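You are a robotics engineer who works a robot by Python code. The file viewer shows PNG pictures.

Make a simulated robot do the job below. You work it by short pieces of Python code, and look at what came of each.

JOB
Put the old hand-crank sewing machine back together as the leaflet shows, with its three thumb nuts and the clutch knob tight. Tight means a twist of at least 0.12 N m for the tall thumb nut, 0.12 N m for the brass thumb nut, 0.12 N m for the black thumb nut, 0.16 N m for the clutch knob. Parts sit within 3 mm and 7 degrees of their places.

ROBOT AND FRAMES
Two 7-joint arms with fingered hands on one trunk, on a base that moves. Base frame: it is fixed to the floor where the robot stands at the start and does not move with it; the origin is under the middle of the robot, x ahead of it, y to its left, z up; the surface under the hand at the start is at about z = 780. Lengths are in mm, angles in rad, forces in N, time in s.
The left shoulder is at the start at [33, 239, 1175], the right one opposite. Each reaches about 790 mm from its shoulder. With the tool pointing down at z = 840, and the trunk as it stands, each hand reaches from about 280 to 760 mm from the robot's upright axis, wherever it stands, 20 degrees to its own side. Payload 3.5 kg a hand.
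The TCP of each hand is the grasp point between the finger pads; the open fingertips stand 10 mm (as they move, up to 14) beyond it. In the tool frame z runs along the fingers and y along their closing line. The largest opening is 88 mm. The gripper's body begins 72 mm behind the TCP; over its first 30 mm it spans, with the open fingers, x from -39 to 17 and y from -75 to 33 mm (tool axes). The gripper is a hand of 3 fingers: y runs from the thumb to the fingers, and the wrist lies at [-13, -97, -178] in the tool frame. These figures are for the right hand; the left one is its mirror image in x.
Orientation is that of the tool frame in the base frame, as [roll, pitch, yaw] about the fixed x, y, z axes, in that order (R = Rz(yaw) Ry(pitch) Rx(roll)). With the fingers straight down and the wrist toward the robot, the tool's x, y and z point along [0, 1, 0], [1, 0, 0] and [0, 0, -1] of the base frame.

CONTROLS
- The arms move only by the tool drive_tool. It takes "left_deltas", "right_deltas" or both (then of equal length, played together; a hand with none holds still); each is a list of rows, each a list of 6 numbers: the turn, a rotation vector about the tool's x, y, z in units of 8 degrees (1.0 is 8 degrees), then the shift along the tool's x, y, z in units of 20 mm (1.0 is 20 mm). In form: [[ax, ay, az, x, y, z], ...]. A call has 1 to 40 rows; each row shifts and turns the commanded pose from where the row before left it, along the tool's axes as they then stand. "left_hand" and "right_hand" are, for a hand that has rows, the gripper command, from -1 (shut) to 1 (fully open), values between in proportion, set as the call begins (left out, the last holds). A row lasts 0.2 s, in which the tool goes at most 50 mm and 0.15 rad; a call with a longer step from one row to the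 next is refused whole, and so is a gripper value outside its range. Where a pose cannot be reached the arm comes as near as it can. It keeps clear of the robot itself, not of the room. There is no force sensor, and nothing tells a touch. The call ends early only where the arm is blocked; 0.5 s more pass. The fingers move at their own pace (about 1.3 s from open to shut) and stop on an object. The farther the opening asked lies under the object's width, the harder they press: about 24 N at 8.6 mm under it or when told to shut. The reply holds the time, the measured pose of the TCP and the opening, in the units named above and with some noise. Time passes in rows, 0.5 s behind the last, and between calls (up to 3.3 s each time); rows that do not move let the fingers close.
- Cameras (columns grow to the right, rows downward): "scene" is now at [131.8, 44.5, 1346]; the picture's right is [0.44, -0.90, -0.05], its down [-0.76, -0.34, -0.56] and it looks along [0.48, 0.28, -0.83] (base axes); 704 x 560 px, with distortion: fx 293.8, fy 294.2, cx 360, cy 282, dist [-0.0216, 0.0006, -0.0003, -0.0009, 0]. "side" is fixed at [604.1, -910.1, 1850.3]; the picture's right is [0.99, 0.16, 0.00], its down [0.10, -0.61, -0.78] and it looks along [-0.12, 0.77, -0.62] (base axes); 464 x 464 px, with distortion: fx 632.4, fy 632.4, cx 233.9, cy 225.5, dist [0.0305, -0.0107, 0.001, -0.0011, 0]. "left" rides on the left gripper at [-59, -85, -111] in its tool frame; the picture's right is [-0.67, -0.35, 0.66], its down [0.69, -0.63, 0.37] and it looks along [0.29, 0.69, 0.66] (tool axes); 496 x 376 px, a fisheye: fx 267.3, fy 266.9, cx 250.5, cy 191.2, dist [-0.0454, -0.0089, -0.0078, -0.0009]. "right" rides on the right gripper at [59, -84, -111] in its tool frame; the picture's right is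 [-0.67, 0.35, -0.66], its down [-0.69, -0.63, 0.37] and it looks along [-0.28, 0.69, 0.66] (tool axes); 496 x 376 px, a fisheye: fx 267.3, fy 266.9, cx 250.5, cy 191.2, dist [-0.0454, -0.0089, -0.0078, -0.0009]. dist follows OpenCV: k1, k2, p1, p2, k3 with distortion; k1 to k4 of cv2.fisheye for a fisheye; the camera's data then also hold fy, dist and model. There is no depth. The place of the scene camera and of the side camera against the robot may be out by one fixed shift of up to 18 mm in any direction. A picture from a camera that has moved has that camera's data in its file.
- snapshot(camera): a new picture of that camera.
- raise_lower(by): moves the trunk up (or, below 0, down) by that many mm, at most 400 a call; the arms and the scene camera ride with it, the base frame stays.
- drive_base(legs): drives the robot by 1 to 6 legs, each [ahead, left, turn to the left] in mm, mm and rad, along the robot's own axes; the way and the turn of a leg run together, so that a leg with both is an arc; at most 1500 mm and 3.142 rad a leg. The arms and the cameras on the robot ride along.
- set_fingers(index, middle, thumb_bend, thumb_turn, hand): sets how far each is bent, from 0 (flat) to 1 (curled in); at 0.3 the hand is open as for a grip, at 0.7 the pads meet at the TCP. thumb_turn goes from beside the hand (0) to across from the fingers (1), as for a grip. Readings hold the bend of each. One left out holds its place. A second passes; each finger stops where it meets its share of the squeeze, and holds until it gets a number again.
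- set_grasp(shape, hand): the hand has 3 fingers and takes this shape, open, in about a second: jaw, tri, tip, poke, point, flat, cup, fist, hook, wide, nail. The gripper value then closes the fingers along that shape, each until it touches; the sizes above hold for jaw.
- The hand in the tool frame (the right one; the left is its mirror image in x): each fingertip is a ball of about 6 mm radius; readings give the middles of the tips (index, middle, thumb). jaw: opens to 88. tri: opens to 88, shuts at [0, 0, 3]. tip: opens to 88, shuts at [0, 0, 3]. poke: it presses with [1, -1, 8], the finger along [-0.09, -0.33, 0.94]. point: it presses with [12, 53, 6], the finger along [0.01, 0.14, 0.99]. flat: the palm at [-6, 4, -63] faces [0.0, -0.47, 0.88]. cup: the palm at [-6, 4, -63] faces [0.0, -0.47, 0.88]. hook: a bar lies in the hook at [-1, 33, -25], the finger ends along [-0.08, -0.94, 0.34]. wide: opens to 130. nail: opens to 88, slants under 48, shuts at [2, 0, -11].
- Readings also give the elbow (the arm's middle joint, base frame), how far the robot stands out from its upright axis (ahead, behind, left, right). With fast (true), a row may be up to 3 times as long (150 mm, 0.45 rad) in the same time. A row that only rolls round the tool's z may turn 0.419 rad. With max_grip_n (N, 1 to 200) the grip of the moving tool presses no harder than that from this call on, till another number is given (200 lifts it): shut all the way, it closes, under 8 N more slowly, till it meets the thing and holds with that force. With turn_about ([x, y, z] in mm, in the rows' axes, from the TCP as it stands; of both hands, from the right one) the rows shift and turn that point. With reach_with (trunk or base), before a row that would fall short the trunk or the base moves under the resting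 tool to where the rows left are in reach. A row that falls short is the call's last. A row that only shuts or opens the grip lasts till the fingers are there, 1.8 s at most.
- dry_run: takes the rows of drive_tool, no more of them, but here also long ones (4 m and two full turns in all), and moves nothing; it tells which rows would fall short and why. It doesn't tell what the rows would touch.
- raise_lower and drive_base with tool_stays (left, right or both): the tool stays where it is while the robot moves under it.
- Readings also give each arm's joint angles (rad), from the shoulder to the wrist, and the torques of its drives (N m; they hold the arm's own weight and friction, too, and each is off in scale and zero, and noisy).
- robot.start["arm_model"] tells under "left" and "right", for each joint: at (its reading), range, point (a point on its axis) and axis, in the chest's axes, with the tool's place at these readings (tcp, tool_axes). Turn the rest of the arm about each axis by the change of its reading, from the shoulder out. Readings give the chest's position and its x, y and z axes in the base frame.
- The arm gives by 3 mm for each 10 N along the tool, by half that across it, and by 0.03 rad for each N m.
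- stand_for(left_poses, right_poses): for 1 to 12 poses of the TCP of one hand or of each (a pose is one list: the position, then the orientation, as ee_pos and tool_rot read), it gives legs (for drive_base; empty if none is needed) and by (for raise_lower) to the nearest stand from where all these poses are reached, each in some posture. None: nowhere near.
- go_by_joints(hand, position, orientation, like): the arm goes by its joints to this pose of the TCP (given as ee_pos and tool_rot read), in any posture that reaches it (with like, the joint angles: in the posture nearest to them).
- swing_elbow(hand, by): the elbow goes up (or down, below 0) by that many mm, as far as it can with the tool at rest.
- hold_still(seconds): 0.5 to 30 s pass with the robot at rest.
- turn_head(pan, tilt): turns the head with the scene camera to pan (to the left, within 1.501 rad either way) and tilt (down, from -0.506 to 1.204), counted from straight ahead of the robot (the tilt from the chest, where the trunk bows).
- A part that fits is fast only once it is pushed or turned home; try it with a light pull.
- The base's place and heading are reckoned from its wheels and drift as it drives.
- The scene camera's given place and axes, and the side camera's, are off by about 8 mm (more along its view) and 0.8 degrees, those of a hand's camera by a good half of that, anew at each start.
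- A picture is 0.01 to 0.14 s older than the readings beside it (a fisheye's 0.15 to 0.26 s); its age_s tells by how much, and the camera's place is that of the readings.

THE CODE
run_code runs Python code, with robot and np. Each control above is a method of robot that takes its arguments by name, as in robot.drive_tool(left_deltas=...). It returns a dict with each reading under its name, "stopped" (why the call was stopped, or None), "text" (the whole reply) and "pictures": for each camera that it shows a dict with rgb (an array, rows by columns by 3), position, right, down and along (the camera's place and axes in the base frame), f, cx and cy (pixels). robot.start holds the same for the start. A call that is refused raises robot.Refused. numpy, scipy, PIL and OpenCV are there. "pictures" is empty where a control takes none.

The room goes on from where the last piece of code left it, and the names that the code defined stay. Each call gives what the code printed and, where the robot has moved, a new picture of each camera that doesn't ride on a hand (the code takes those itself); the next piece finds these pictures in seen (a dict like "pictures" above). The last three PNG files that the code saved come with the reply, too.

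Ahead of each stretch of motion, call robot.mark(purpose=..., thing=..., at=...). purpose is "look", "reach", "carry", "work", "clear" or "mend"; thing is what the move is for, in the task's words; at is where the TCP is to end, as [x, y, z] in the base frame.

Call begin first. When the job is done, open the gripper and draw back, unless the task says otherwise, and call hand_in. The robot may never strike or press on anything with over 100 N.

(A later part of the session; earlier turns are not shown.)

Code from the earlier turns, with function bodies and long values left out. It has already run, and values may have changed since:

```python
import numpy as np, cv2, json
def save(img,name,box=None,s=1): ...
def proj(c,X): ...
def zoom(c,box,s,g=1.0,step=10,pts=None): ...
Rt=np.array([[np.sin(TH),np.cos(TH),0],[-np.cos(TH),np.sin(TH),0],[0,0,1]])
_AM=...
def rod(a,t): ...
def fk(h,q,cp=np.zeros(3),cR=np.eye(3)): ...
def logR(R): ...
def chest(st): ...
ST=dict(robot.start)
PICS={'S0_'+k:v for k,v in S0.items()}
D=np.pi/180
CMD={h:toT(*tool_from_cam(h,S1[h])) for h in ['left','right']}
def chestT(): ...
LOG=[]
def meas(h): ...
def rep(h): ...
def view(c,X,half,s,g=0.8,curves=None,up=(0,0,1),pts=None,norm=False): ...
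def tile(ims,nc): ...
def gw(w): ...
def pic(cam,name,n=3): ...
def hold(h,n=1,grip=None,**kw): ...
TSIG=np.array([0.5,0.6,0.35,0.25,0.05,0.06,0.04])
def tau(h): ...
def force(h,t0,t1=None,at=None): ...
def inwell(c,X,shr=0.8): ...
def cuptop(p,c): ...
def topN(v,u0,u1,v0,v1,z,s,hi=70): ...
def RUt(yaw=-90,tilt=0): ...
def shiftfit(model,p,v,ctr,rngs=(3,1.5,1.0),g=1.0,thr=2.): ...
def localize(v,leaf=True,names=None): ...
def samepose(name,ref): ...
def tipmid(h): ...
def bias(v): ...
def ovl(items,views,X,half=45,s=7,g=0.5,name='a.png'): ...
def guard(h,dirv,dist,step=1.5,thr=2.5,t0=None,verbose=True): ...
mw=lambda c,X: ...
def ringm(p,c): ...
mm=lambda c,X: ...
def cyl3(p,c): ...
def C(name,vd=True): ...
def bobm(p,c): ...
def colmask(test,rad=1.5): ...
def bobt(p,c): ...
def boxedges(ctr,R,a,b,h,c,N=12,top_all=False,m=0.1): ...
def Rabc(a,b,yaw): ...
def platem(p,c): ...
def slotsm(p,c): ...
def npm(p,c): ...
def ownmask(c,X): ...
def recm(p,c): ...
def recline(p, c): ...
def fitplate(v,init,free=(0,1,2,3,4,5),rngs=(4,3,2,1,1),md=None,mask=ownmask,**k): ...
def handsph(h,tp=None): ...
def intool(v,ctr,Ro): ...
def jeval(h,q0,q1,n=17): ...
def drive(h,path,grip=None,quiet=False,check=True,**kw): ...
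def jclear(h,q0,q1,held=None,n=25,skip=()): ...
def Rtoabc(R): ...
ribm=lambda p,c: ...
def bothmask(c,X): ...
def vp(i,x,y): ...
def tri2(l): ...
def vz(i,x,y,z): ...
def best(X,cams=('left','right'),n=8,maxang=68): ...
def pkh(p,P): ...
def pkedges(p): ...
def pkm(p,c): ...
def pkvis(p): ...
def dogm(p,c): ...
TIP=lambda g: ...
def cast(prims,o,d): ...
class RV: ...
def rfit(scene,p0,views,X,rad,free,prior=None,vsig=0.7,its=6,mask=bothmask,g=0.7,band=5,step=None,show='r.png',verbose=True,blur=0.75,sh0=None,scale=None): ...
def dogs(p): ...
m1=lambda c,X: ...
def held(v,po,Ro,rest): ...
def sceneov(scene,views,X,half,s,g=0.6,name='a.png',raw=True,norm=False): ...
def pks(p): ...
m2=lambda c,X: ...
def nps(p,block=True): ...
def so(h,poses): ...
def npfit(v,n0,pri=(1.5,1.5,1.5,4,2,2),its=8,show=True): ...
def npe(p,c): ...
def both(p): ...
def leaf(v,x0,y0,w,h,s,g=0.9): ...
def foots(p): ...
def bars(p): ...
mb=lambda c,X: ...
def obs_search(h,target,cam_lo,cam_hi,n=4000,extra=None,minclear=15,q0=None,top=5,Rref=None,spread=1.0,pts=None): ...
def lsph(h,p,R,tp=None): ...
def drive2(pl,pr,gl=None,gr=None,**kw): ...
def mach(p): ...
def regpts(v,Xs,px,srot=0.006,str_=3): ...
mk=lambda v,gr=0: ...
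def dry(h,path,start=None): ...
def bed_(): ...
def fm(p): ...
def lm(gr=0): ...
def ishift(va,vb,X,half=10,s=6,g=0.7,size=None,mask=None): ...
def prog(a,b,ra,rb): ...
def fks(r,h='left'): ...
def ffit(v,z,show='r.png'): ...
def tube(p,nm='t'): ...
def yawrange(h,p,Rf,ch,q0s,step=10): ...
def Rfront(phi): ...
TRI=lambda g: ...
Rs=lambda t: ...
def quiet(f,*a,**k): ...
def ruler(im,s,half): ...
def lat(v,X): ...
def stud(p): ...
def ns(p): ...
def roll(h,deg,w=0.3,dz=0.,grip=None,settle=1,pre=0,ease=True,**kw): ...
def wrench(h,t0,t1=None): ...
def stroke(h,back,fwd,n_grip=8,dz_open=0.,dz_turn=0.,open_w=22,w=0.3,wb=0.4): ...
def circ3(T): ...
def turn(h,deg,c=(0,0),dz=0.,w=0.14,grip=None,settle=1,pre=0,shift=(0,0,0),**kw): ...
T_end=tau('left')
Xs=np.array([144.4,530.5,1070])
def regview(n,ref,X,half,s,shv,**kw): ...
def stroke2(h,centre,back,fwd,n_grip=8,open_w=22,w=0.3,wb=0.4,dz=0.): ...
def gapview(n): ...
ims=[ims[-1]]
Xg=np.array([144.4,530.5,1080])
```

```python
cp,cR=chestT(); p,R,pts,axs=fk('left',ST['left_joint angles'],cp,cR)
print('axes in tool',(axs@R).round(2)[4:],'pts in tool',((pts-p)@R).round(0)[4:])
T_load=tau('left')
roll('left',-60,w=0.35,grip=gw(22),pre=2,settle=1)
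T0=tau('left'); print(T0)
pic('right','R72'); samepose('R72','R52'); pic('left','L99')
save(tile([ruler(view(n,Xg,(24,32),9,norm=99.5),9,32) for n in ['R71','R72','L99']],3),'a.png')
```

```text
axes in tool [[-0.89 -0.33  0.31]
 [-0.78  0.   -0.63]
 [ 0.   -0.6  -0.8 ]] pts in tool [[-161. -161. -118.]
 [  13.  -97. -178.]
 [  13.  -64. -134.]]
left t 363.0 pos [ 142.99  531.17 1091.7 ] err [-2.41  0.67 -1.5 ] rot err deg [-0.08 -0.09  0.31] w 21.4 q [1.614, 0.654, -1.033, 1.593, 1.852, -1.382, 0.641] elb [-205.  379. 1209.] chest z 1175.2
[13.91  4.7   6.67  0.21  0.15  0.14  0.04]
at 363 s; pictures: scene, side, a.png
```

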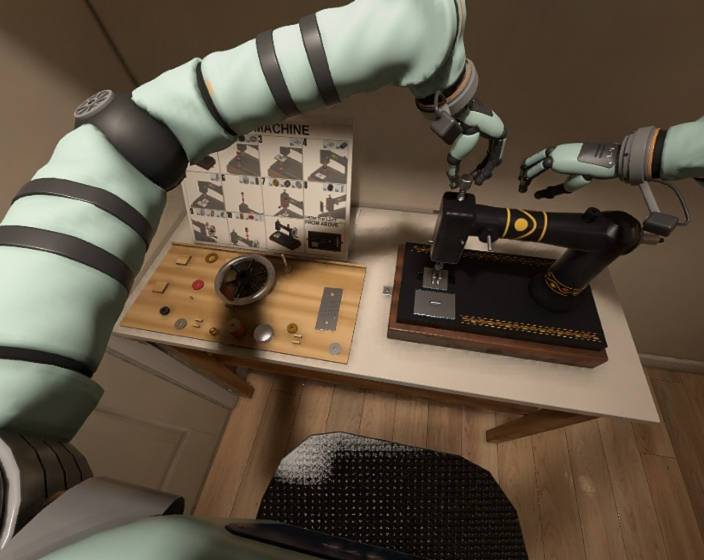

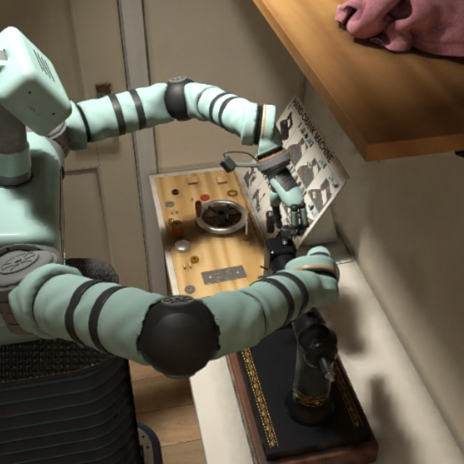

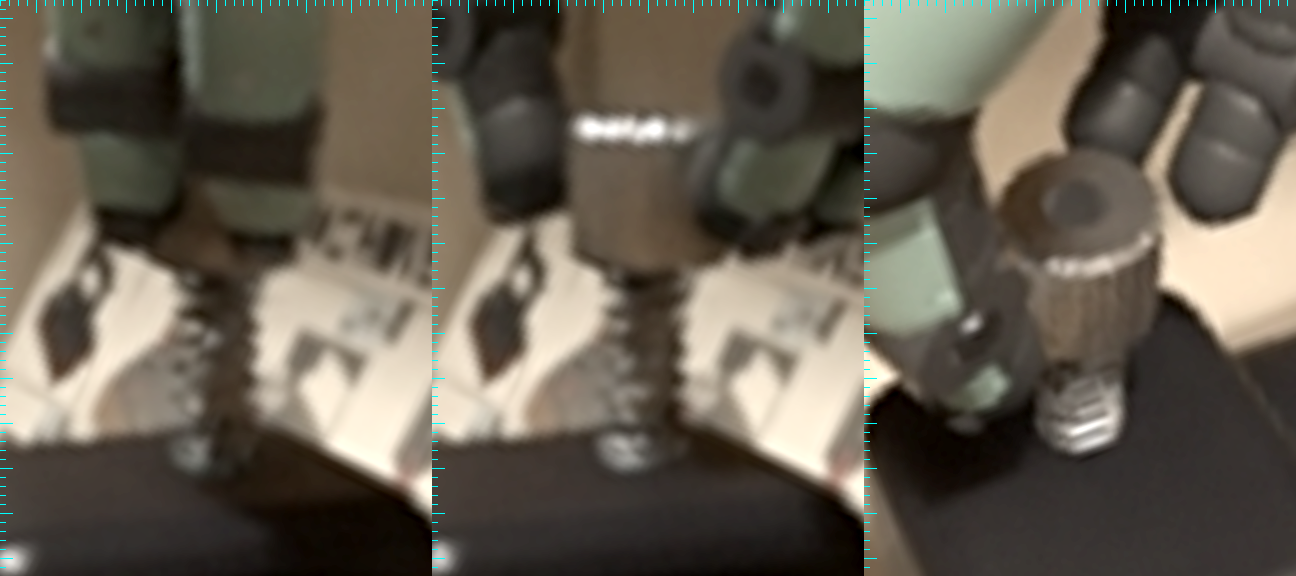

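```python
def wrench2(h,t0,t1=None,sm=0.05):
    cp,cR=chestT(); p,R,pts,axs=fk(h,ST[h+'_joint angles'],cp,cR); p=p+R[:,2]*3
    J=np.c_[np.cross(axs,p-pts)/1000@R,axs@R]; dt=(tau(h) if t1 is None else t1)-t0
    A=J/TSIG[:,None]; pr=np.diag([1/8.]*3+[1/sm,1/sm,1/1.]); H=np.linalg.inv(A.T@A+pr@pr); w=-H@A.T@(dt/TSIG)
    return w[:3].round(1),w[3:].round(3),round(float(np.sqrt(H[5,5])),3)
hold('left',3,grip=-1,max_grip_n=24); T1=tau('left'); print(T1,ST['left_fingertips'],circ3(ST['left_fingertips']),wrench2('left',T0))
pic('left','L100')
TL=[]
for k in range(2):
    roll('left',20,w=0.18,settle=0,ease=False); TL.append(tau('left')); print(TL[-1],ST['left_fingertips'],wrench2('left',T0),wrench2('left',T1)); pic('left','L10%d'%(k+1))
def nutv(n,half=16,s=14):
    c=dict(C(n)); po,Ro=PICS[n]['tool']; X=po+Ro@np.array([0,0,3.]); 
    return view(n,X,half,s,norm=99.5)
save(tile([nutv(n) for n in ['L100','L101','L102']],3),'a.png')
```

```text
left t 364.4 pos [ 142.44  531.7  1091.9 ] err [-2.96  1.2  -1.3 ] rot err deg [ 0.07 -0.13  0.25] w 8.7 q [1.613, 0.656, -1.033, 1.595, 1.85, -1.382, 0.639] elb [-206.  379. 1207.] chest z 1175.2
[14.59  3.33  6.94  1.07  0.48  0.65  0.13] [[-7.7, 10.6, 4.1], [5.6, 11.1, 3.5], [-0.5, -11.3, 2.0]] (array([-0.67,  0.78]), 12.08) (array([ 2.3, -1.8,  0.3]), array([ 0.  , -0.01,  0.  ]), 0.057)
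left t 365.2 pos [ 142.83  531.87 1092.  ] err [-2.57  1.37 -1.2 ] rot err deg [ 0.11 -0.31  0.2 ] w 8.5 q [1.567, 0.595, -0.942, 1.449, 2.08, -1.47, 0.18] elb [-193.  387. 1192.] chest z 1174.2
[14.92  1.66  6.63  2.34  1.2   0.69  0.15] [[-7.7, 10.6, 4.1], [5.6, 11.1, 3.5], [-0.4, -10.8, 2.4]] (array([ 5. , -2.3,  0. ]), array([-0.01, -0.02, -0.08]), 0.056) (array([ 3.7,  0.4, -0.2]), array([-0.01, -0.01, -0.11]), 0.056)
left t 366.1 pos [ 144.37  530.02 1092.4 ] err [-1.03 -0.48 -0.8 ] rot err deg [-0.21 -0.23  0.15] w 8.5 q [1.576, 0.499, -0.885, 1.239, 2.327, -1.682, -0.182] elb [-167.  386. 1185.] chest z 1174.1
[17.37  2.47  7.24  2.21  0.76  1.14  0.14] [[-8.4, 9.2, 2.5], [5.6, 11.1, 3.5], [-0.4, -10.8, 2.4]] (array([ 0.1, -5.4,  2.3]), array([-0.06, -0.05,  0.04]), 0.053) (array([-0.2, -2.4,  2.1]), array([-0.05, -0.04, -0.02]), 0.053)
at 366 s; pictures: scene, side, a.png
```

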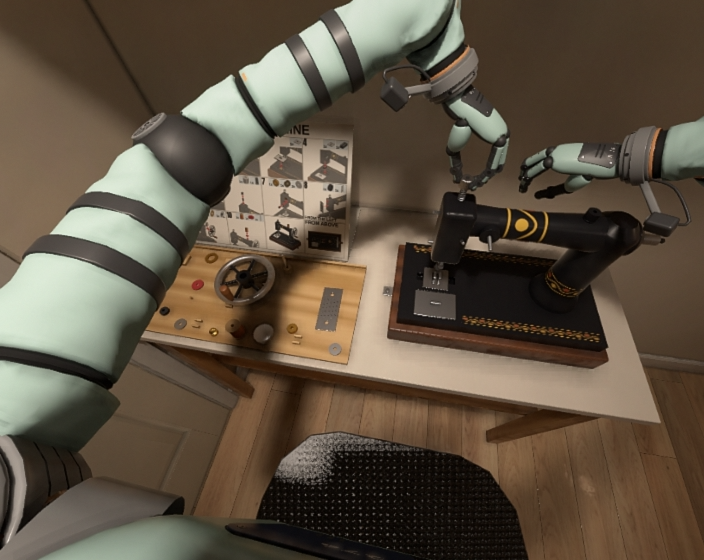

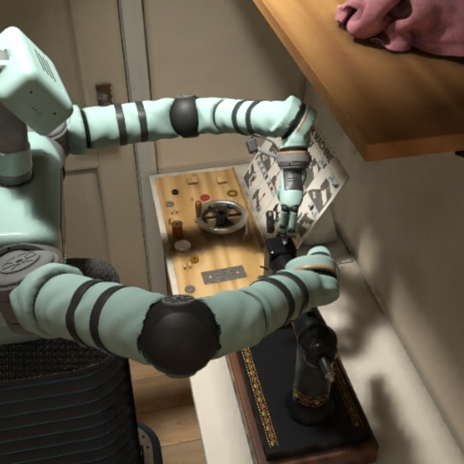

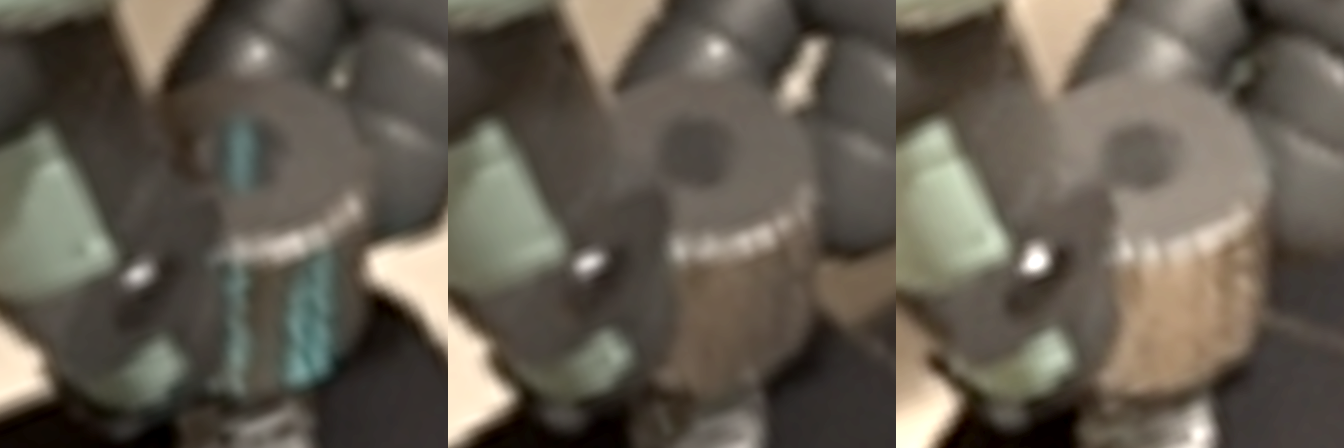

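```python
stroke2('left',[145.4,530.5,1093.0],150,170,n_grip=24,dz=0.4)
print(wrench2('left',T_end), ST['left_joint torques']); rep('left')
ims=[gapview('R73')]; pic('left','L103')
save(tile([ruler(view(n,Xg,(24,32),9,norm=99.5),9,32) for n in ['R70','R73','L103']],3),'a.png')
```

```text
t 373.6 tips [[-7.5, 9.6, 2.7], [7.5, 9.6, 3.1], [0.2, -13.3, 2.4]] (array([-0.  , -0.62]), 12.68) -> [[-7.2, 12.5, 3.1], [7.9, -1.1, -1.2], [3.4, -8.8, 0.9]] (array([-4.11,  0.75]), 12.15) tau [1.76, -0.16, 0.28] q7 -0.466
(array([11.7, -2.5,  0.9]), array([ 0.02,  0.02, -0.13]), 0.051) [15.71, 1.93, 4.51, 3.65, 1.76, -0.16, 0.28]
left t 373.6 pos [ 145.67  533.48 1092.8 ] err [0.27 2.98 0.2 ] rot err deg [-0.05  0.14  0.26] w 5.8 q [1.648, 0.389, -0.892, 0.977, 2.574, -1.96, -0.466] elb [-126.  389. 1194.] chest z 1172.9
at 374 s; pictures: scene, side, a.png
```

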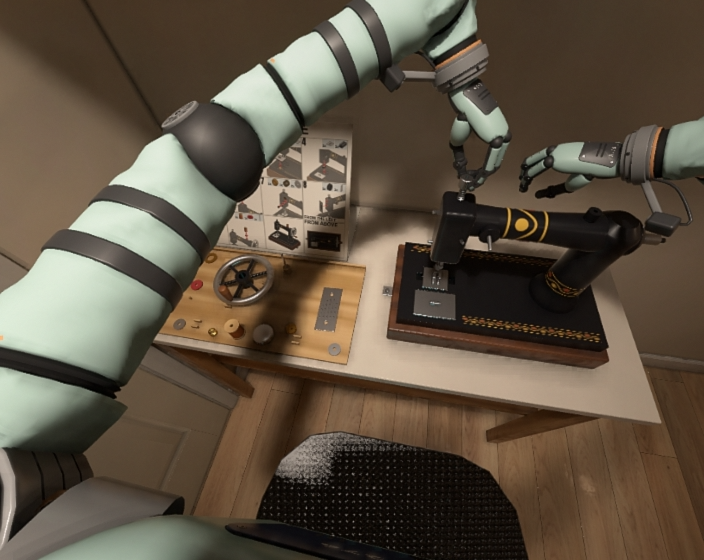

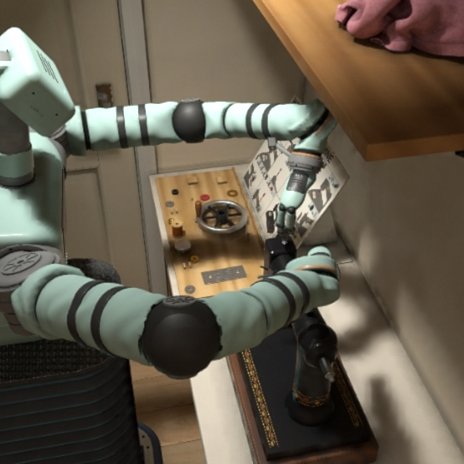

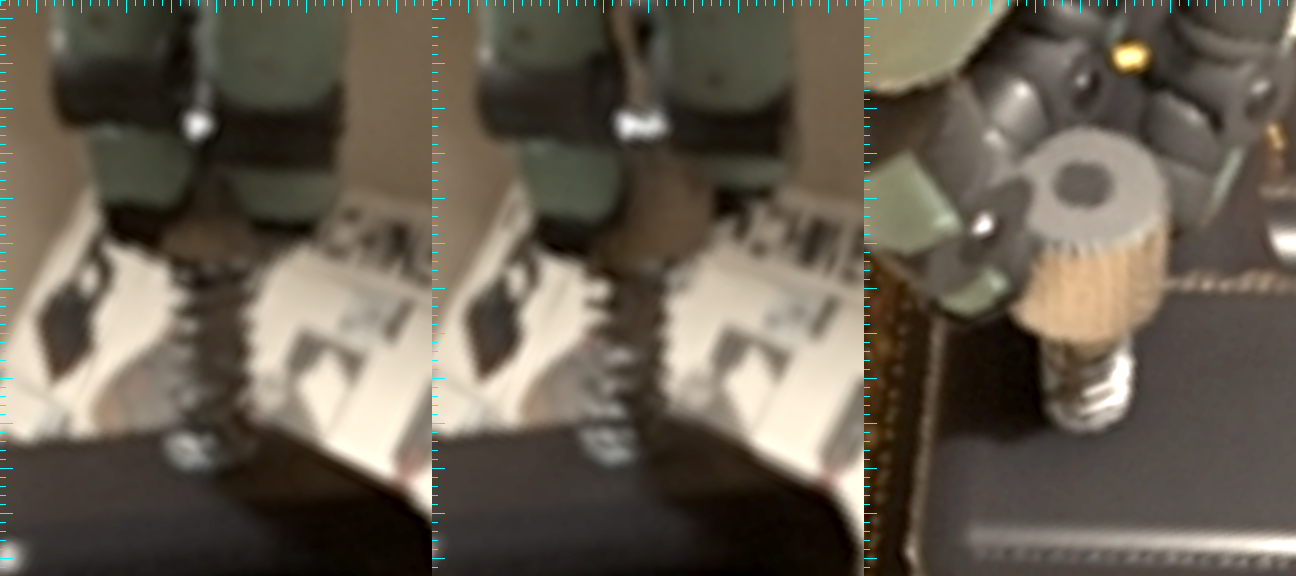

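```python
roll('left',-60,w=0.35,grip=gw(22),pre=2,settle=1)
T0=tau('left'); print(T0,ST['left_fingertips'])
pic('right','R74'); samepose('R74','R52'); pic('left','L104')
def regv(n,X,half,s,**kw):
    sv=ishift('R60',n,Xs,half=(16,10))[0]; print(n,sv)
    im=ruler(regview(n,'R60',X,half,s,sv,**kw),s,max(half)); return im
ims=[regv(n,[144.4,530.5,1085],(13,19),18,g=0.6) for n in ['R60','R72','R74']]
for im in ims:
    for y in (19*18-15*18,19*18-13*18,19*18+18,19*18+3*18): im[y,::4]=(255,0,0)
save(tile(ims,3),'a.png')
save(tile([ruler(view(n,Xg,(24,32),9,norm=99.5),9,32) for n in ['L99','L104']],2),'b.png')
```

```text
left t 376.0 pos [ 145.05  531.26 1093.4 ] err [-0.35  0.76  0.8 ] rot err deg [0.05 0.26 0.2 ] w 23.3 q [1.653, 0.672, -1.087, 1.587, 1.874, -1.337, 0.623] elb [-206.  379. 1220.] chest z 1174.3
[14.25  4.09  6.28 -0.14  0.09  0.16 -0.02] [[-8.0, 17.3, 2.3], [8.1, 17.3, 3.3], [0.3, -18.4, 3.3]]
R60 [0. 0.]
R72 [ 0.05 -0.96]
R74 [ 0.22 -0.69]
at 376 s; pictures: scene, side, a.png, b.png
```

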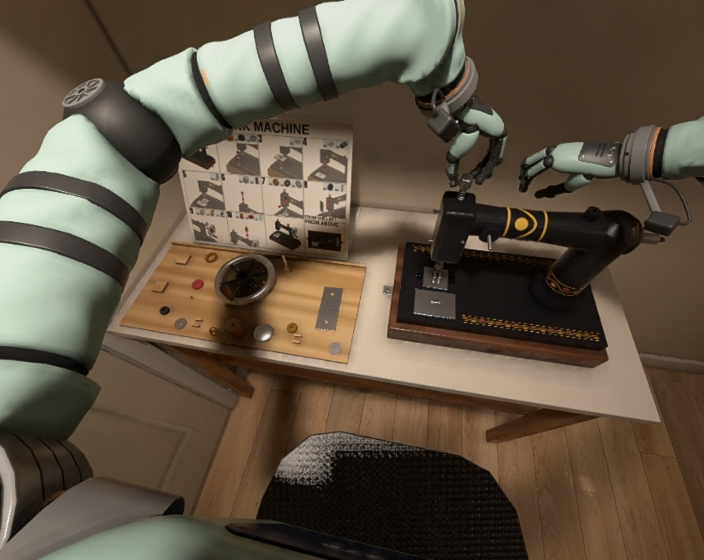

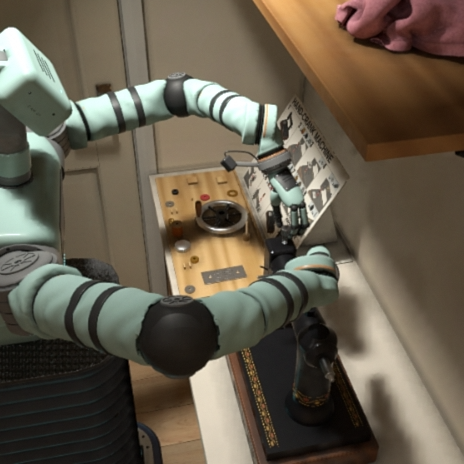

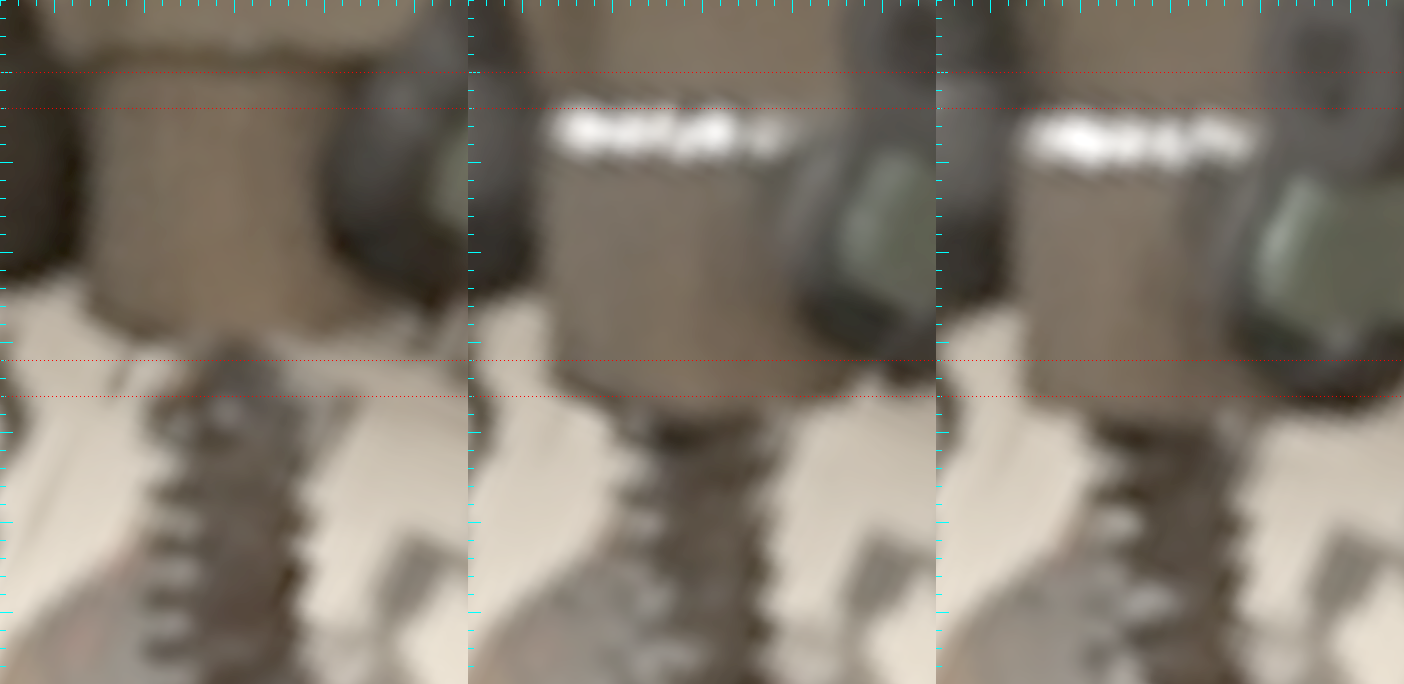

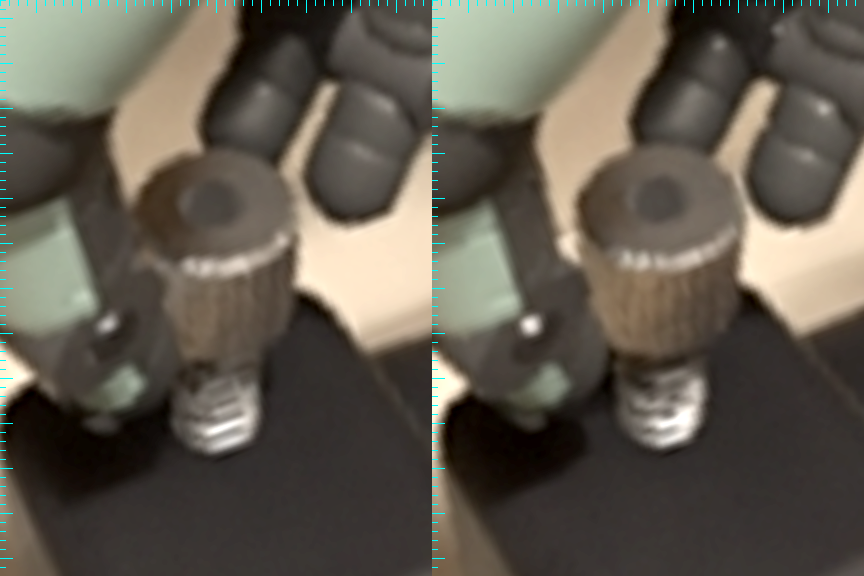

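```python
def linkframes(h,q,cR):
    m=_AM[h]; R=cR.copy(); p=np.zeros(3); pts=[];axs=[];Rs=[];ps=[]
    for i in range(7):
        pts.append(R@m['pt'][i]+p); axs.append(R@m['ax'][i])
        Ri=rod(m['ax'][i],q[i]-m['at'][i]); p=p+R@(m['pt'][i]-Ri@m['pt'][i]); R=R@Ri; Rs.append(R); ps.append(p)
    return np.array(pts),np.array(axs),Rs,ps
def greg(h,r):
    cp,cR=chest(r); pts,axs,Rs,ps=linkframes(h,r[h+'_joint angles'],cR); g=np.array([0,0,9.81]); Y=np.zeros((7,21))
    # base parameters: one first moment per link (masses fold into the parents' moments)
    for j in range(7):
        e=np.cross(g,axs[j])
        for k in range(j,7): Y[j,3*k:3*k+3]=e@Rs[k]
    return Y
def gfit(h,verbose=True):
    L=[r for hh,c,r in LOG if hh==h]; Ys=np.array([greg(h,r) for r in L]); T=np.array([r[h+'_joint torques'] for r in L]); Q=np.array([r[h+'_joint angles'] for r in L])
    S=np.zeros_like(Q); s=np.zeros(7)
    for i in range(1,len(L)):
        d=Q[i]-Q[i-1]; s=np.where(abs(d)>0.004,np.sign(d),s); S[i]=s
    sc=np.ones(7); wt=np.ones(T.shape); sg=TSIG.copy()
    for it in range(25):
        A=np.zeros((len(L),7,21+14)); A[:,:,:21]=Ys*sc[None,:,None]
        for j in range(7): A[:,j,21+j]=1; A[:,j,28+j]=S[:,j]
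        w=(wt/sg).reshape(-1); x=np.linalg.lstsq(np.r_[A.reshape(-1,35)*w[:,None],np.eye(35)*0.01],np.r_[T.reshape(-1)*w,np.zeros(35)],rcond=None)[0]
        G=Ys@x[:21]; res=T-A@x
        for j in range(1,7): sc[j]=1+((wt[:,j]/sg[j])**2*G[:,j]*(res[:,j]+(sc[j]-1)*G[:,j])).sum()/(((wt[:,j]/sg[j])**2*G[:,j]**2).sum()+1/0.05**2)
        sg=1.48*np.median(abs(res),0); z=np.sqrt(((res/sg)**2).mean(1)); wt=np.repeat((1/np.sqrt(1+(z/1.3)**4))[:,None],7,1)
    if verbose: print(h,len(L),'sig',sg.round(3),'scale',sc.round(3),'zero',x[21:28].round(3),'fric',x[28:].round(3))
    return dict(x=x,sc=sc,sg=sg,res=res,t=[r['clock'] for r in L])
GM={'left':gfit('left')}
for t,r in list(zip(GM['left']['t'],GM['left']['res']))[-26:]: print(t,r.round(2))
```

```text
left 176 sig [0.49 0.71 0.28 0.36 0.08 0.08 0.04] scale [1.   1.06 0.98 1.06 0.98 1.01 1.  ] zero [ 0.39  0.09  0.46  0.19  0.11 -0.05  0.  ] fric [ 0.04 -0.    0.01 -0.07 -0.   -0.   -0.  ]
317.7 [ 0.36 -0.56  0.22 -0.04  0.03 -0.01 -0.01]
319.0 [-0.78  1.12 -0.72 -0.09 -0.18 -0.32 -0.05]
322.0 [ 0.35  0.53  0.28 -0.21 -0.05 -0.08  0.02]
325.3 [ 0.49  0.56 -0.43  0.1   0.05  0.03  0.03]
326.8 [ 0.34  0.57 -0.   -0.11 -0.08 -0.1  -0.02]
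329.9 [-0.26  0.48 -0.76 -0.21 -0.35 -0.25 -0.05]
333.2 [ 0.21 -0.52 -0.18 -0.01  0.04 -0.06 -0.05]
334.5 [-0.49  0.69  0.07 -0.26 -0.03 -0.06 -0.05]
337.4 [ 0.75 -0.02  0.18 -0.62 -0.3   0.11 -0.02]
340.7 [-0.31  0.39  0.16  0.27 -0.05  0.05 -0.06]
342.2 [-0.12  1.64 -0.59 -0.37 -0.38 -0.29  0.03]
345.2 [ 0.61  1.09  0.68 -0.27 -0.05 -0.1  -0.03]
348.5 [ 0.   -0.52 -0.13  0.36 -0.02 -0.05 -0.05]
349.8 [ 0.07 -0.15  0.18 -0.86 -0.29 -0.06  0.06]
352.7 [-0.38  0.78 -0.51 -0.56 -0.22 -0.46 -0.03]
356.0 [ 0.2  -0.73  0.17 -0.07 -0.   -0.   -0.01]
357.6 [ 0.07 -0.53  0.09  0.17  0.18 -0.08 -0.05]
360.4 [-0.13  2.62 -0.07 -1.77 -1.04 -0.45 -0.2 ]
363.0 [-0.24  0.43  0.18  0.14  0.07 -0.05  0.01]
364.4 [ 0.45 -0.93  0.45  1.    0.4   0.46  0.1 ]
365.2 [ 0.29 -2.66  0.38  1.55  1.    0.45  0.11]
366.1 [ 2.09 -1.97  1.5   0.9   0.45  0.91  0.1 ]
369.2 [ 0.32 -0.87  0.22  0.16 -0.06 -0.02  0.  ]
370.5 [-0.17  0.51  0.05 -0.43 -0.39  0.03  0.12]
373.6 [ 0.02 -2.83 -0.49  2.1   1.41 -0.35  0.24]
376.0 [ 0.03 -0.26 -0.24  0.03  0.01 -0.03 -0.05]
at 376 s; pictures: none, as the robot has not moved
```

```python
def gres(h,r=None):
    r=ST if r is None else r; m=GM[h]; return np.array(r[h+'_joint torques'])-(greg(h,r)@m['x'][:21])*m['sc']-m['x'][21:28]
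def wr(h,r=None,sm=0.06,sf=10.,frame='tool',at=(0,0,3)):
    r=ST if r is None else r; cp,cR=chest(r); p,R,pts,axs=fk(h,r[h+'_joint angles'],cp,cR); p=p+R@np.array(at,float)
    J=np.c_[np.cross(axs,p-pts)/1000@R,axs@R]*GM[h]['sc'][:,None]; sg=np.array([.45,.6,.27,.25,.05,.06,.04]); dt=gres(h,r)
    A=J/sg[:,None]; pr=np.diag([1/sf]*3+[1/sm,1/sm,1/1.]); H=np.linalg.inv(A.T@A+pr@pr); w=-H@A.T@(dt/sg)
    F=w[:3] if frame=='tool' else Rt.T@R@w[:3]
    return F.round(1),w[3:].round(3),round(float(np.sqrt(H[5,5])),3)
np.set_printoptions(precision=3,suppress=True,linewidth=200)
for hh,c,r in LOG[-26:]: print(r['clock'],r['left_width'],*wr('left',r))
```

```text
317.7 19.5 [-0.2  0.5  0.7] [ 0.005 -0.006 -0.003] 0.059
319.0 6.8 [-0.7 -2.2 -0.7] [-0.01  -0.001 -0.055] 0.059
322.0 7.8 [0.3 1.  1. ] [-0.003  0.     0.025] 0.054
325.3 21.0 [-0.3 -0.1 -0.1] [-0.013  0.002  0.057] 0.059
326.8 11.2 [-0.2 -0.3  0.8] [-0.012 -0.002 -0.023] 0.059
329.9 9.9 [-0.5  0.9 -1.6] [-0.029 -0.006 -0.006] 0.054
333.2 23.1 [-0.5 -0.   0.1] [-0.    -0.009 -0.036] 0.059
334.5 11.6 [-0.1 -0.4 -0. ] [-0.025 -0.008 -0.038] 0.059
337.4 9.8 [-2.4  0.6  0.5] [-0.018  0.005  0.073] 0.054
340.7 21.2 [ 0.5  0.  -0.4] [-0.005  0.007 -0.099] 0.059
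342.2 8.5 [ 0.5 -2.2  0.2] [-0.012  0.004 -0.011] 0.059
345.2 8.8 [0.  1.7 2.2] [ 0.003 -0.001 -0.028] 0.054
348.5 22.4 [-0.2 -0.1 -0.3] [ 0.022  0.007 -0.073] 0.059
349.8 9.6 [ 1.5 -0.5  0.8] [-0.004 -0.014  0.015] 0.059
352.7 9.0 [ 1.3  2.1 -0.6] [ 0.006  0.008 -0.051] 0.054
356.0 24.4 [0.1 0.4 0.4] [ 0.008 -0.007 -0.014] 0.059
357.6 12.2 [-1.4  0.4  0.5] [ 0.003 -0.007 -0.003] 0.059
360.4 10.6 [-4.   4.7  0.2] [ 0.009  0.005 -0.027] 0.054
363.0 21.4 [0.1 1.  0.4] [0.006 0.012 0.007] 0.06
364.4 8.7 [ 2.4 -0.8  0.7] [ 0.007 -0.002  0.012] 0.06
365.2 8.5 [ 4.6 -1.3  0.6] [ 0.002  0.009 -0.064] 0.058
366.1 8.5 [-0.6 -4.   3.1] [-0.034 -0.028  0.086] 0.056
369.2 23.7 [0.2 0.3 0.5] [ 0.031  0.006 -0.03 ] 0.058
370.5 12.2 [ 2.3 -0.9 -0. ] [0.007 0.006 0.034] 0.058
373.6 5.8 [10.5 -3.  -0.1] [-0.022  0.005 -0.151] 0.054
376.0 23.3 [-0.  -0.1 -0.4] [-0.005  0.002 -0.061] 0.06
at 376 s; pictures: none, as the robot has not moved
```

```python
hold('left',2,grip=-1,max_grip_n=24); print(ST['left_fingertips'],circ3(ST['left_fingertips']),*wr('left'))
pic('left','K0')
for k in range(4):
    roll('left',5,w=0.18,settle=0,ease=False,quiet=True); print(ST['clock'],ST['left_fingertips'],*wr('left'),(logR(meas('left')[1]@CMD['left'][1].T)/D).round(2)); pic('left','K%d'%(k+1))
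c=PICS['K0']; px=proj(C('K0'),np.array([144.4,530.5,1091])); print(px)
px=np.round(np.ravel(px)).astype(int)
save(tile([zoom(PICS['K%d'%k],(px[0]-24,px[1]-24,px[0]+24,px[1]+24),9,g=0.8,step=0) for k in range(5)],3),'a.png')
```

```text
left t 377.3 pos [ 143.574  531.595 1092.2  ] err [-1.826  1.095 -0.4  ] rot err deg [-0.046  0.079  0.138] w 8.9 q [1.653, 0.672, -1.086, 1.587, 1.874, -1.339, 0.62] elb [-207.  379. 1214.] chest z 1173.2
[[-8.5, 10.6, 4.2], [10.4, 5.3, 1.8], [0.7, -10.3, 2.6]] (array([-0.86,  1.49]), 11.89) [ 1.2 -1.6  0.6] [ 0.016 -0.005  0.002] 0.06
378.0 [[-8.2, 13.7, 4.6], [8.1, 1.6, -0.4], [0.0, -10.4, 1.7]] [ 7.8 -0.2  0.7] [-0.001  0.01  -0.112] 0.06 [-0.12  0.11  0.61]
378.7 [[-12.6, 10.6, 4.2], [8.1, 1.6, -0.4], [-0.9, -7.9, 1.6]] [ 8.8 -1.7  0.1] [-0.005  0.001 -0.09 ] 0.059 [0.1  0.07 0.45]
379.4 [[-8.4, 13.3, 3.5], [8.1, 1.6, -0.4], [-0.9, -7.9, 1.6]] [ 8.4 -2.  -0.9] [-0.012 -0.014 -0.01 ] 0.059 [0.23 0.03 0.58]
380.1 [[-8.4, 13.3, 3.5], [8.1, 1.6, -0.4], [-1.6, -7.6, 2.2]] [ 8.9 -2.6  0.4] [-0.005  0.006 -0.062] 0.058 [-0.21 -0.13  0.77]
[[258.709 235.475]]
at 380 s; pictures: scene, side, a.png
```

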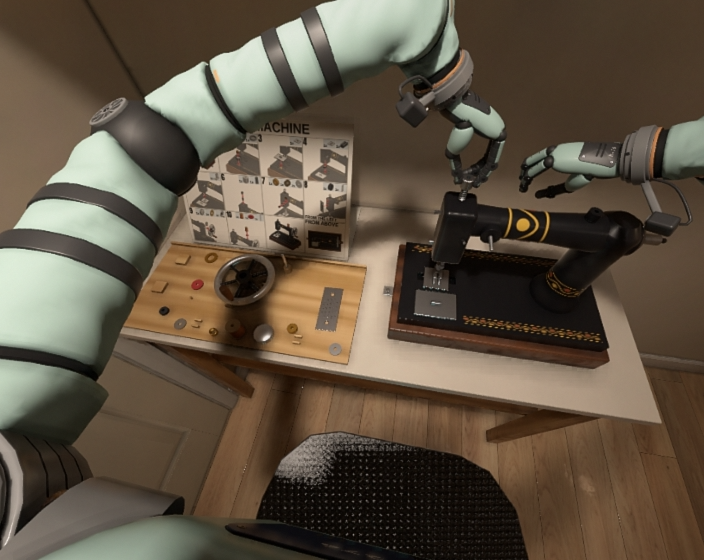

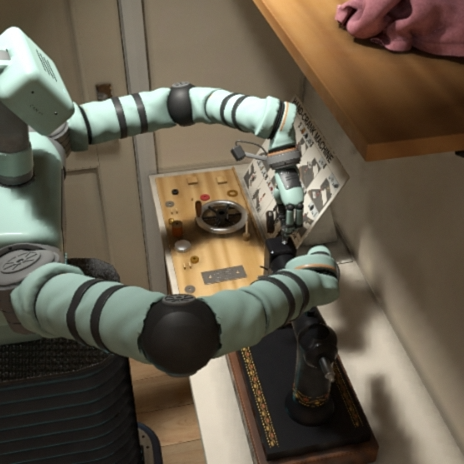

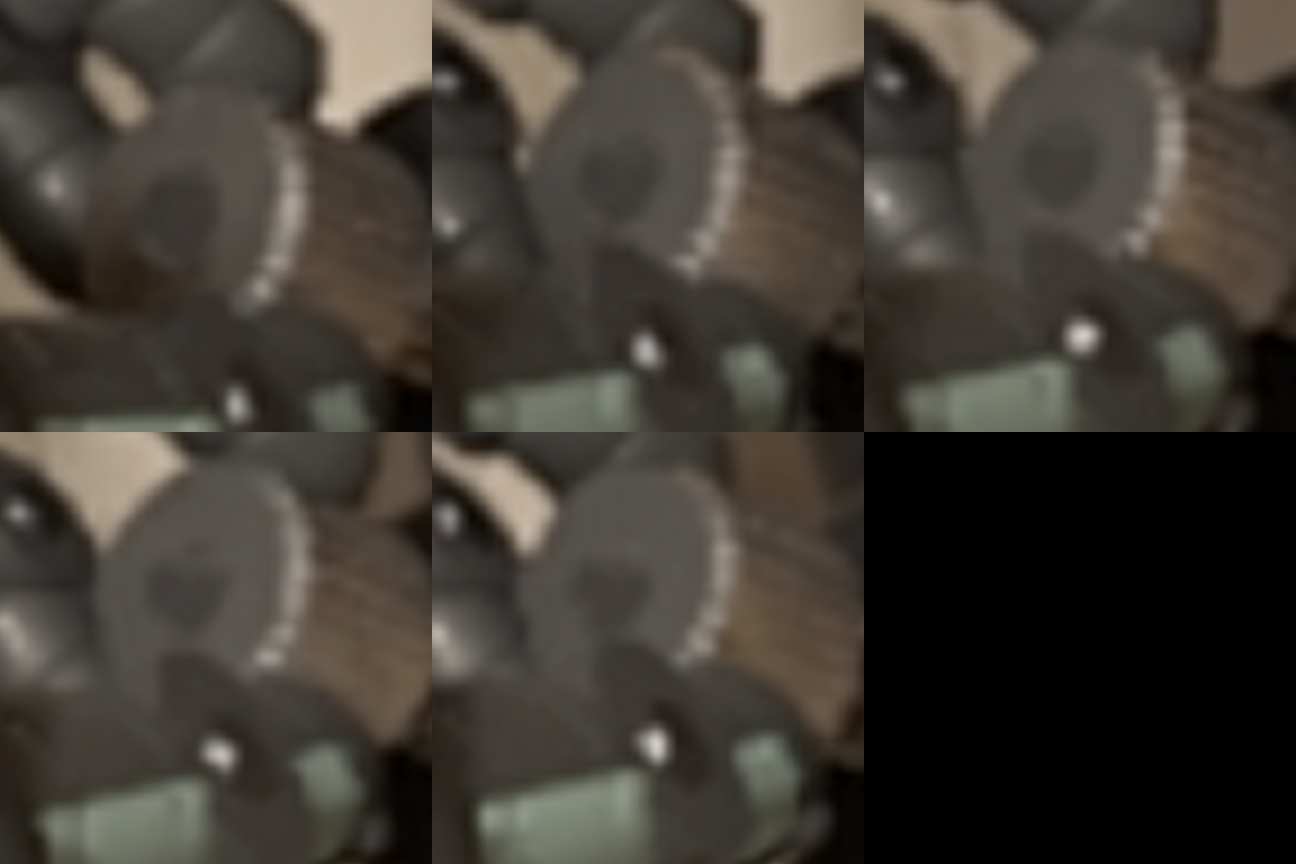

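```python
roll('left',-30,w=0.3,grip=gw(21),pre=2,settle=0,quiet=True); print(ST['left_fingertips'],*wr('left'))
hold('left',4,grip=gw(3.5),max_grip_n=30); print(ST['left_fingertips'],circ3(ST['left_fingertips']),*wr('left'))
pic('left','K0')
roll('left',15,w=0.1,settle=0,ease=False,quiet=True); print(ST['clock'],ST['left_fingertips'],*wr('left'),(logR(meas('left')[1]@CMD['left'][1].T)/D).round(2)); pic('left','K1')
save(tile([zoom(PICS['K%d'%k],(px[0]-30,px[1]-30,px[0]+30,px[1]+30),9,g=0.8,step=0) for k in range(2)],2),'a.png')
```

```text
[[-7.3, 16.6, 2.9], [7.7, 17.1, 3.1], [-0.5, -17.9, 2.8]] [0.1 0.4 0.1] [-0.001  0.014  0.041] 0.06
left t 384.1 pos [ 142.346  530.88  1092.2  ] err [-3.054  0.38  -0.4  ] rot err deg [0.153 0.085 0.05 ] w 8.0 q [1.702, 0.691, -1.154, 1.642, 1.777, -1.33, 0.874] elb [-206.  378. 1230.] chest z 1172.6
[[-8.0, 11.1, 4.0], [8.2, 8.0, 1.5], [1.6, -10.7, 2.1]] (array([-1.55,  0.93]), 12.05) [ 2.9 -0.1  0.5] [ 0.014 -0.031  0.053] 0.06
385.1 [[-8.1, 12.1, 4.4], [7.6, 7.1, 2.5], [-1.2, -12.1, 2.1]] [ 5.1 -1.1  0.7] [ 0.    -0.002 -0.085] 0.06 [-0.14  0.16  0.27]
at 385 s; pictures: scene, side, a.png
```

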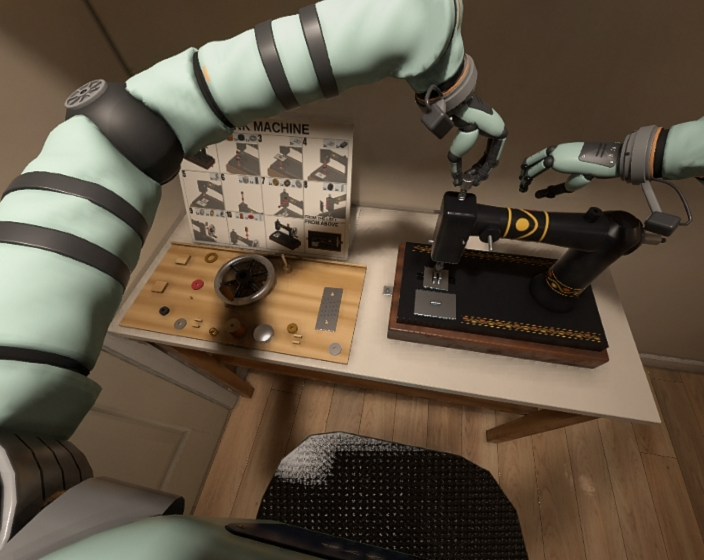

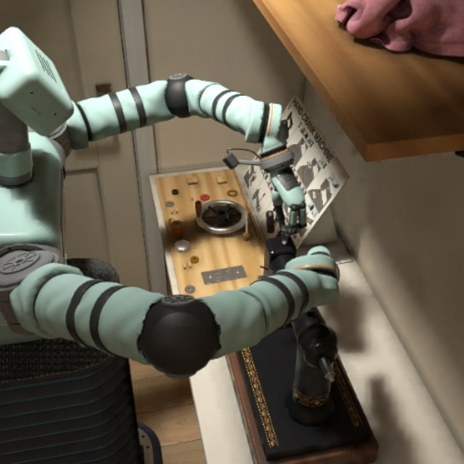

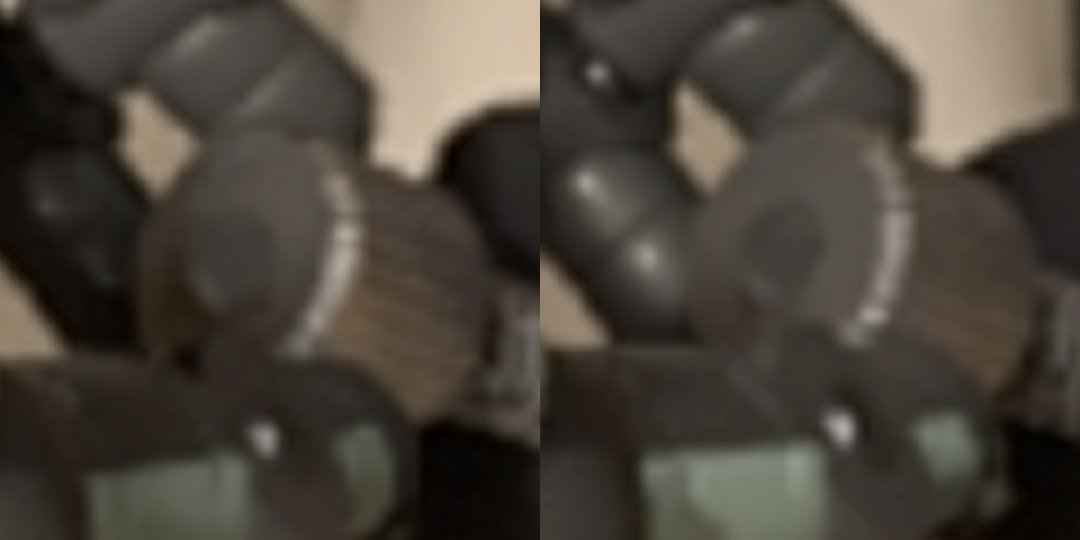

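```python
for k in range(3):
    roll('left',18,w=0.16,settle=0,ease=False,quiet=True); print(ST['clock'],ST['left_fingertips'],*wr('left'),(logR(meas('left')[1]@CMD['left'][1].T)/D).round(2),ST['left_bend']); pic('left','K%d'%(k+2))
save(tile([zoom(PICS['K%d'%k],(px[0]-30,px[1]-30,px[0]+30,px[1]+30),8,g=0.8,step=0) for k in range(5)],3),'a.png')
```

```text
386.0 [[-9.1, 12.6, 3.5], [8.4, 5.8, 1.0], [-3.0, -11.1, 1.3]] [ 8.3 -2.4  0.2] [-0.019 -0.041 -0.081] 0.058 [ 0.2  -0.24  0.62] [0.63, 0.71, 0.65, 1.0]
386.9 [[-8.1, 12.8, 3.8], [7.9, 3.8, 0.6], [1.1, -10.1, 1.7]] [10.2 -3.7  0.2] [-0.008 -0.008 -0.133] 0.056 [-0.12 -0.01  0.4 ] [0.63, 0.71, 0.65, 1.0]
387.8 [[-6.7, 10.7, 2.2], [7.4, 9.6, 4.2], [5.9, -9.7, 0.6]] [ 7.3 -0.2  1.6] [-0.018 -0.004 -0.091] 0.054 [-0.27 -0.02  0.47] [0.66, 0.66, 0.65, 1.0]
at 388 s; pictures: scene, side, a.png
```

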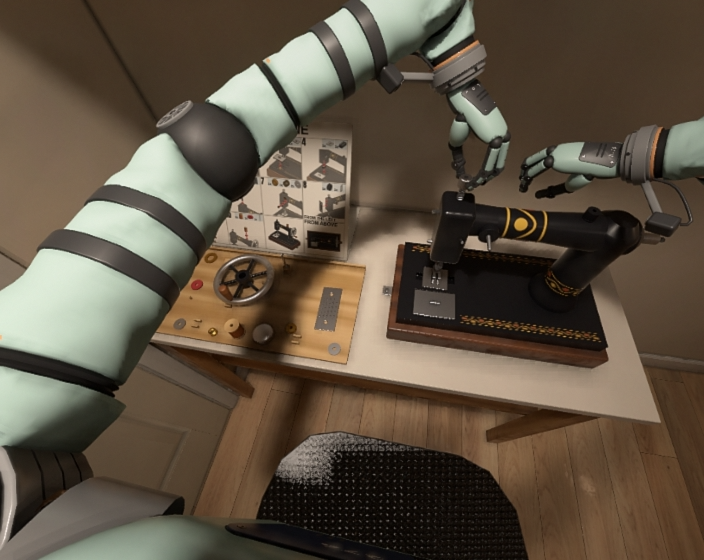

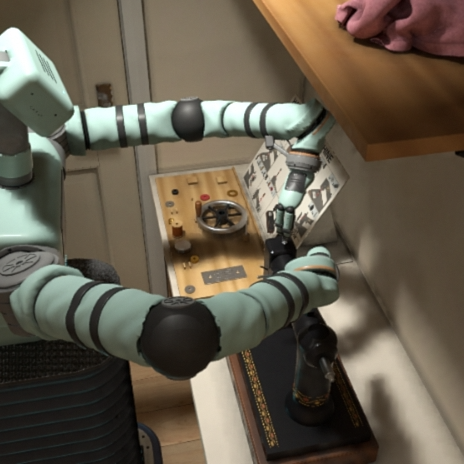

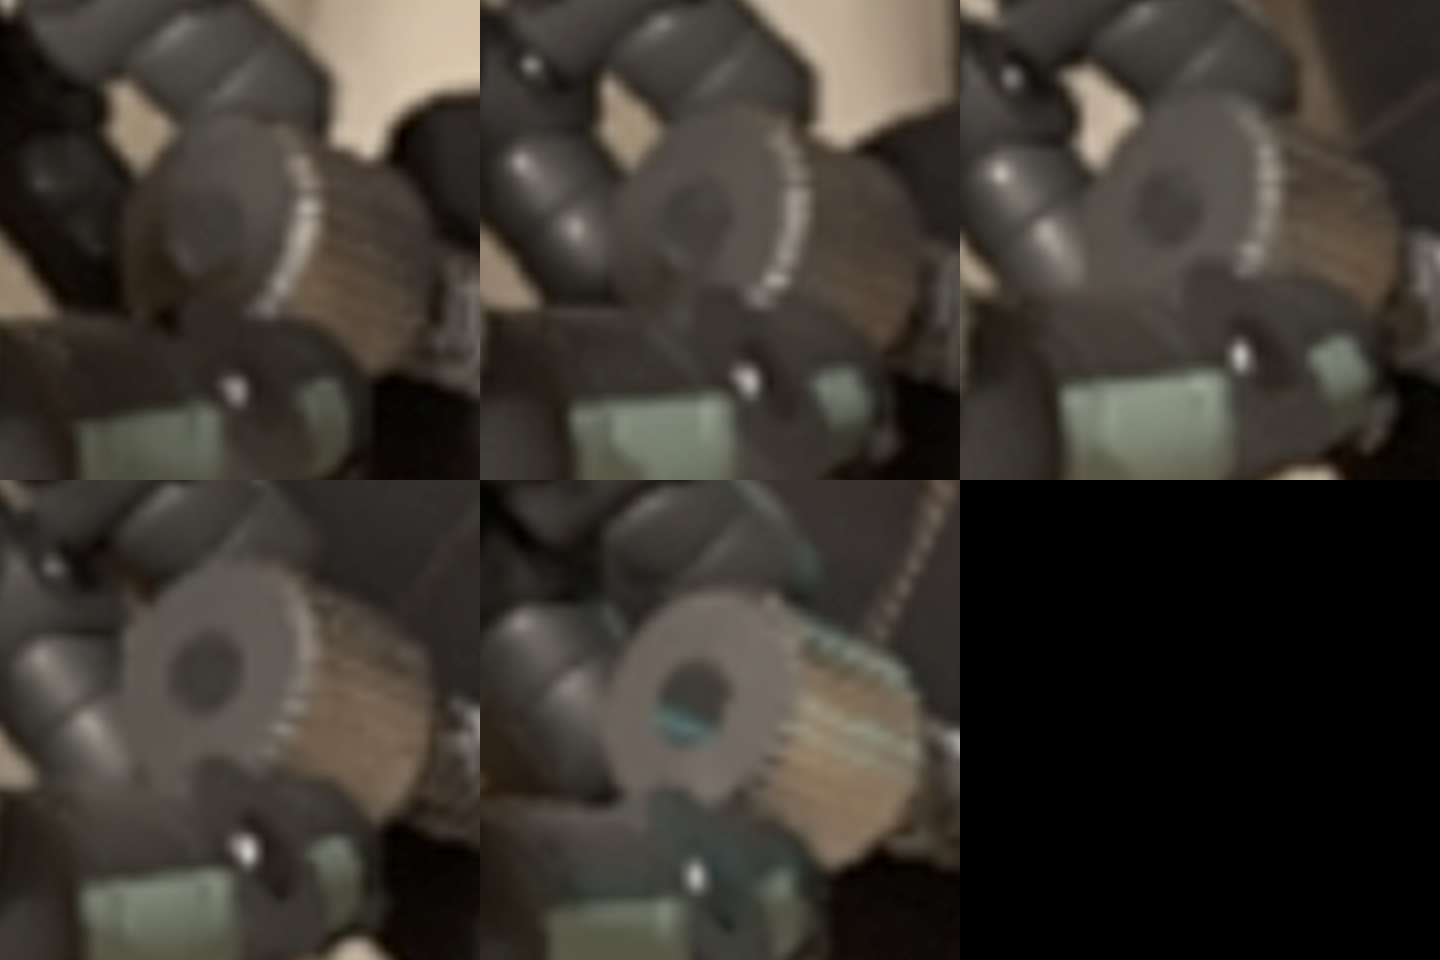

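```python
yaw=lambda h: np.degrees(np.arctan2(-CMD[h][1][0,1],CMD[h][1][1,1]))
print(yaw('left'))
roll('left',-(-60-yaw('left')),w=0.35,grip=gw(22),pre=2,settle=1); print(yaw('left'))
pic('right','R75',n=6); samepose('R75','R52')
ims=[regv(n,[144.4,530.5,1085],(13,19),18,g=0.6) for n in ['R72','R74','R75']]
for im in ims:
    gimg=im.astype(float).mean(2)[90:180,100:300]; wgt=np.clip(gimg-170,0,None); print('highlight y mm',(90+(wgt.sum(1)*np.arange(90)).sum()/max(wgt.sum(),1e-6))/18)
    for y in (19*18-15*18,19*18-13*18,19*18+18,19*18+3*18): im[y,::4]=(255,0,0)
save(tile(ims,3),'a.png')
```

```text
-119.00000000000003
left t 390.3 pos [ 143.973  530.378 1091.9  ] err [-1.427 -0.122 -0.7  ] rot err deg [-0.231  0.17   0.137] w 23.1 q [1.663, 0.679, -1.103, 1.59, 1.883, -1.325, 0.621] elb [-206.  381. 1218.] chest z 1173.4
-59.99999999999997
R72 [ 0.046 -0.965]
R74 [ 0.222 -0.693]
R75 [ 0.123 -0.852]
highlight y mm 7.327293715270765
highlight y mm 7.804850816377964
highlight y mm 7.857177747958385
at 390 s; pictures: scene, side, a.png
```

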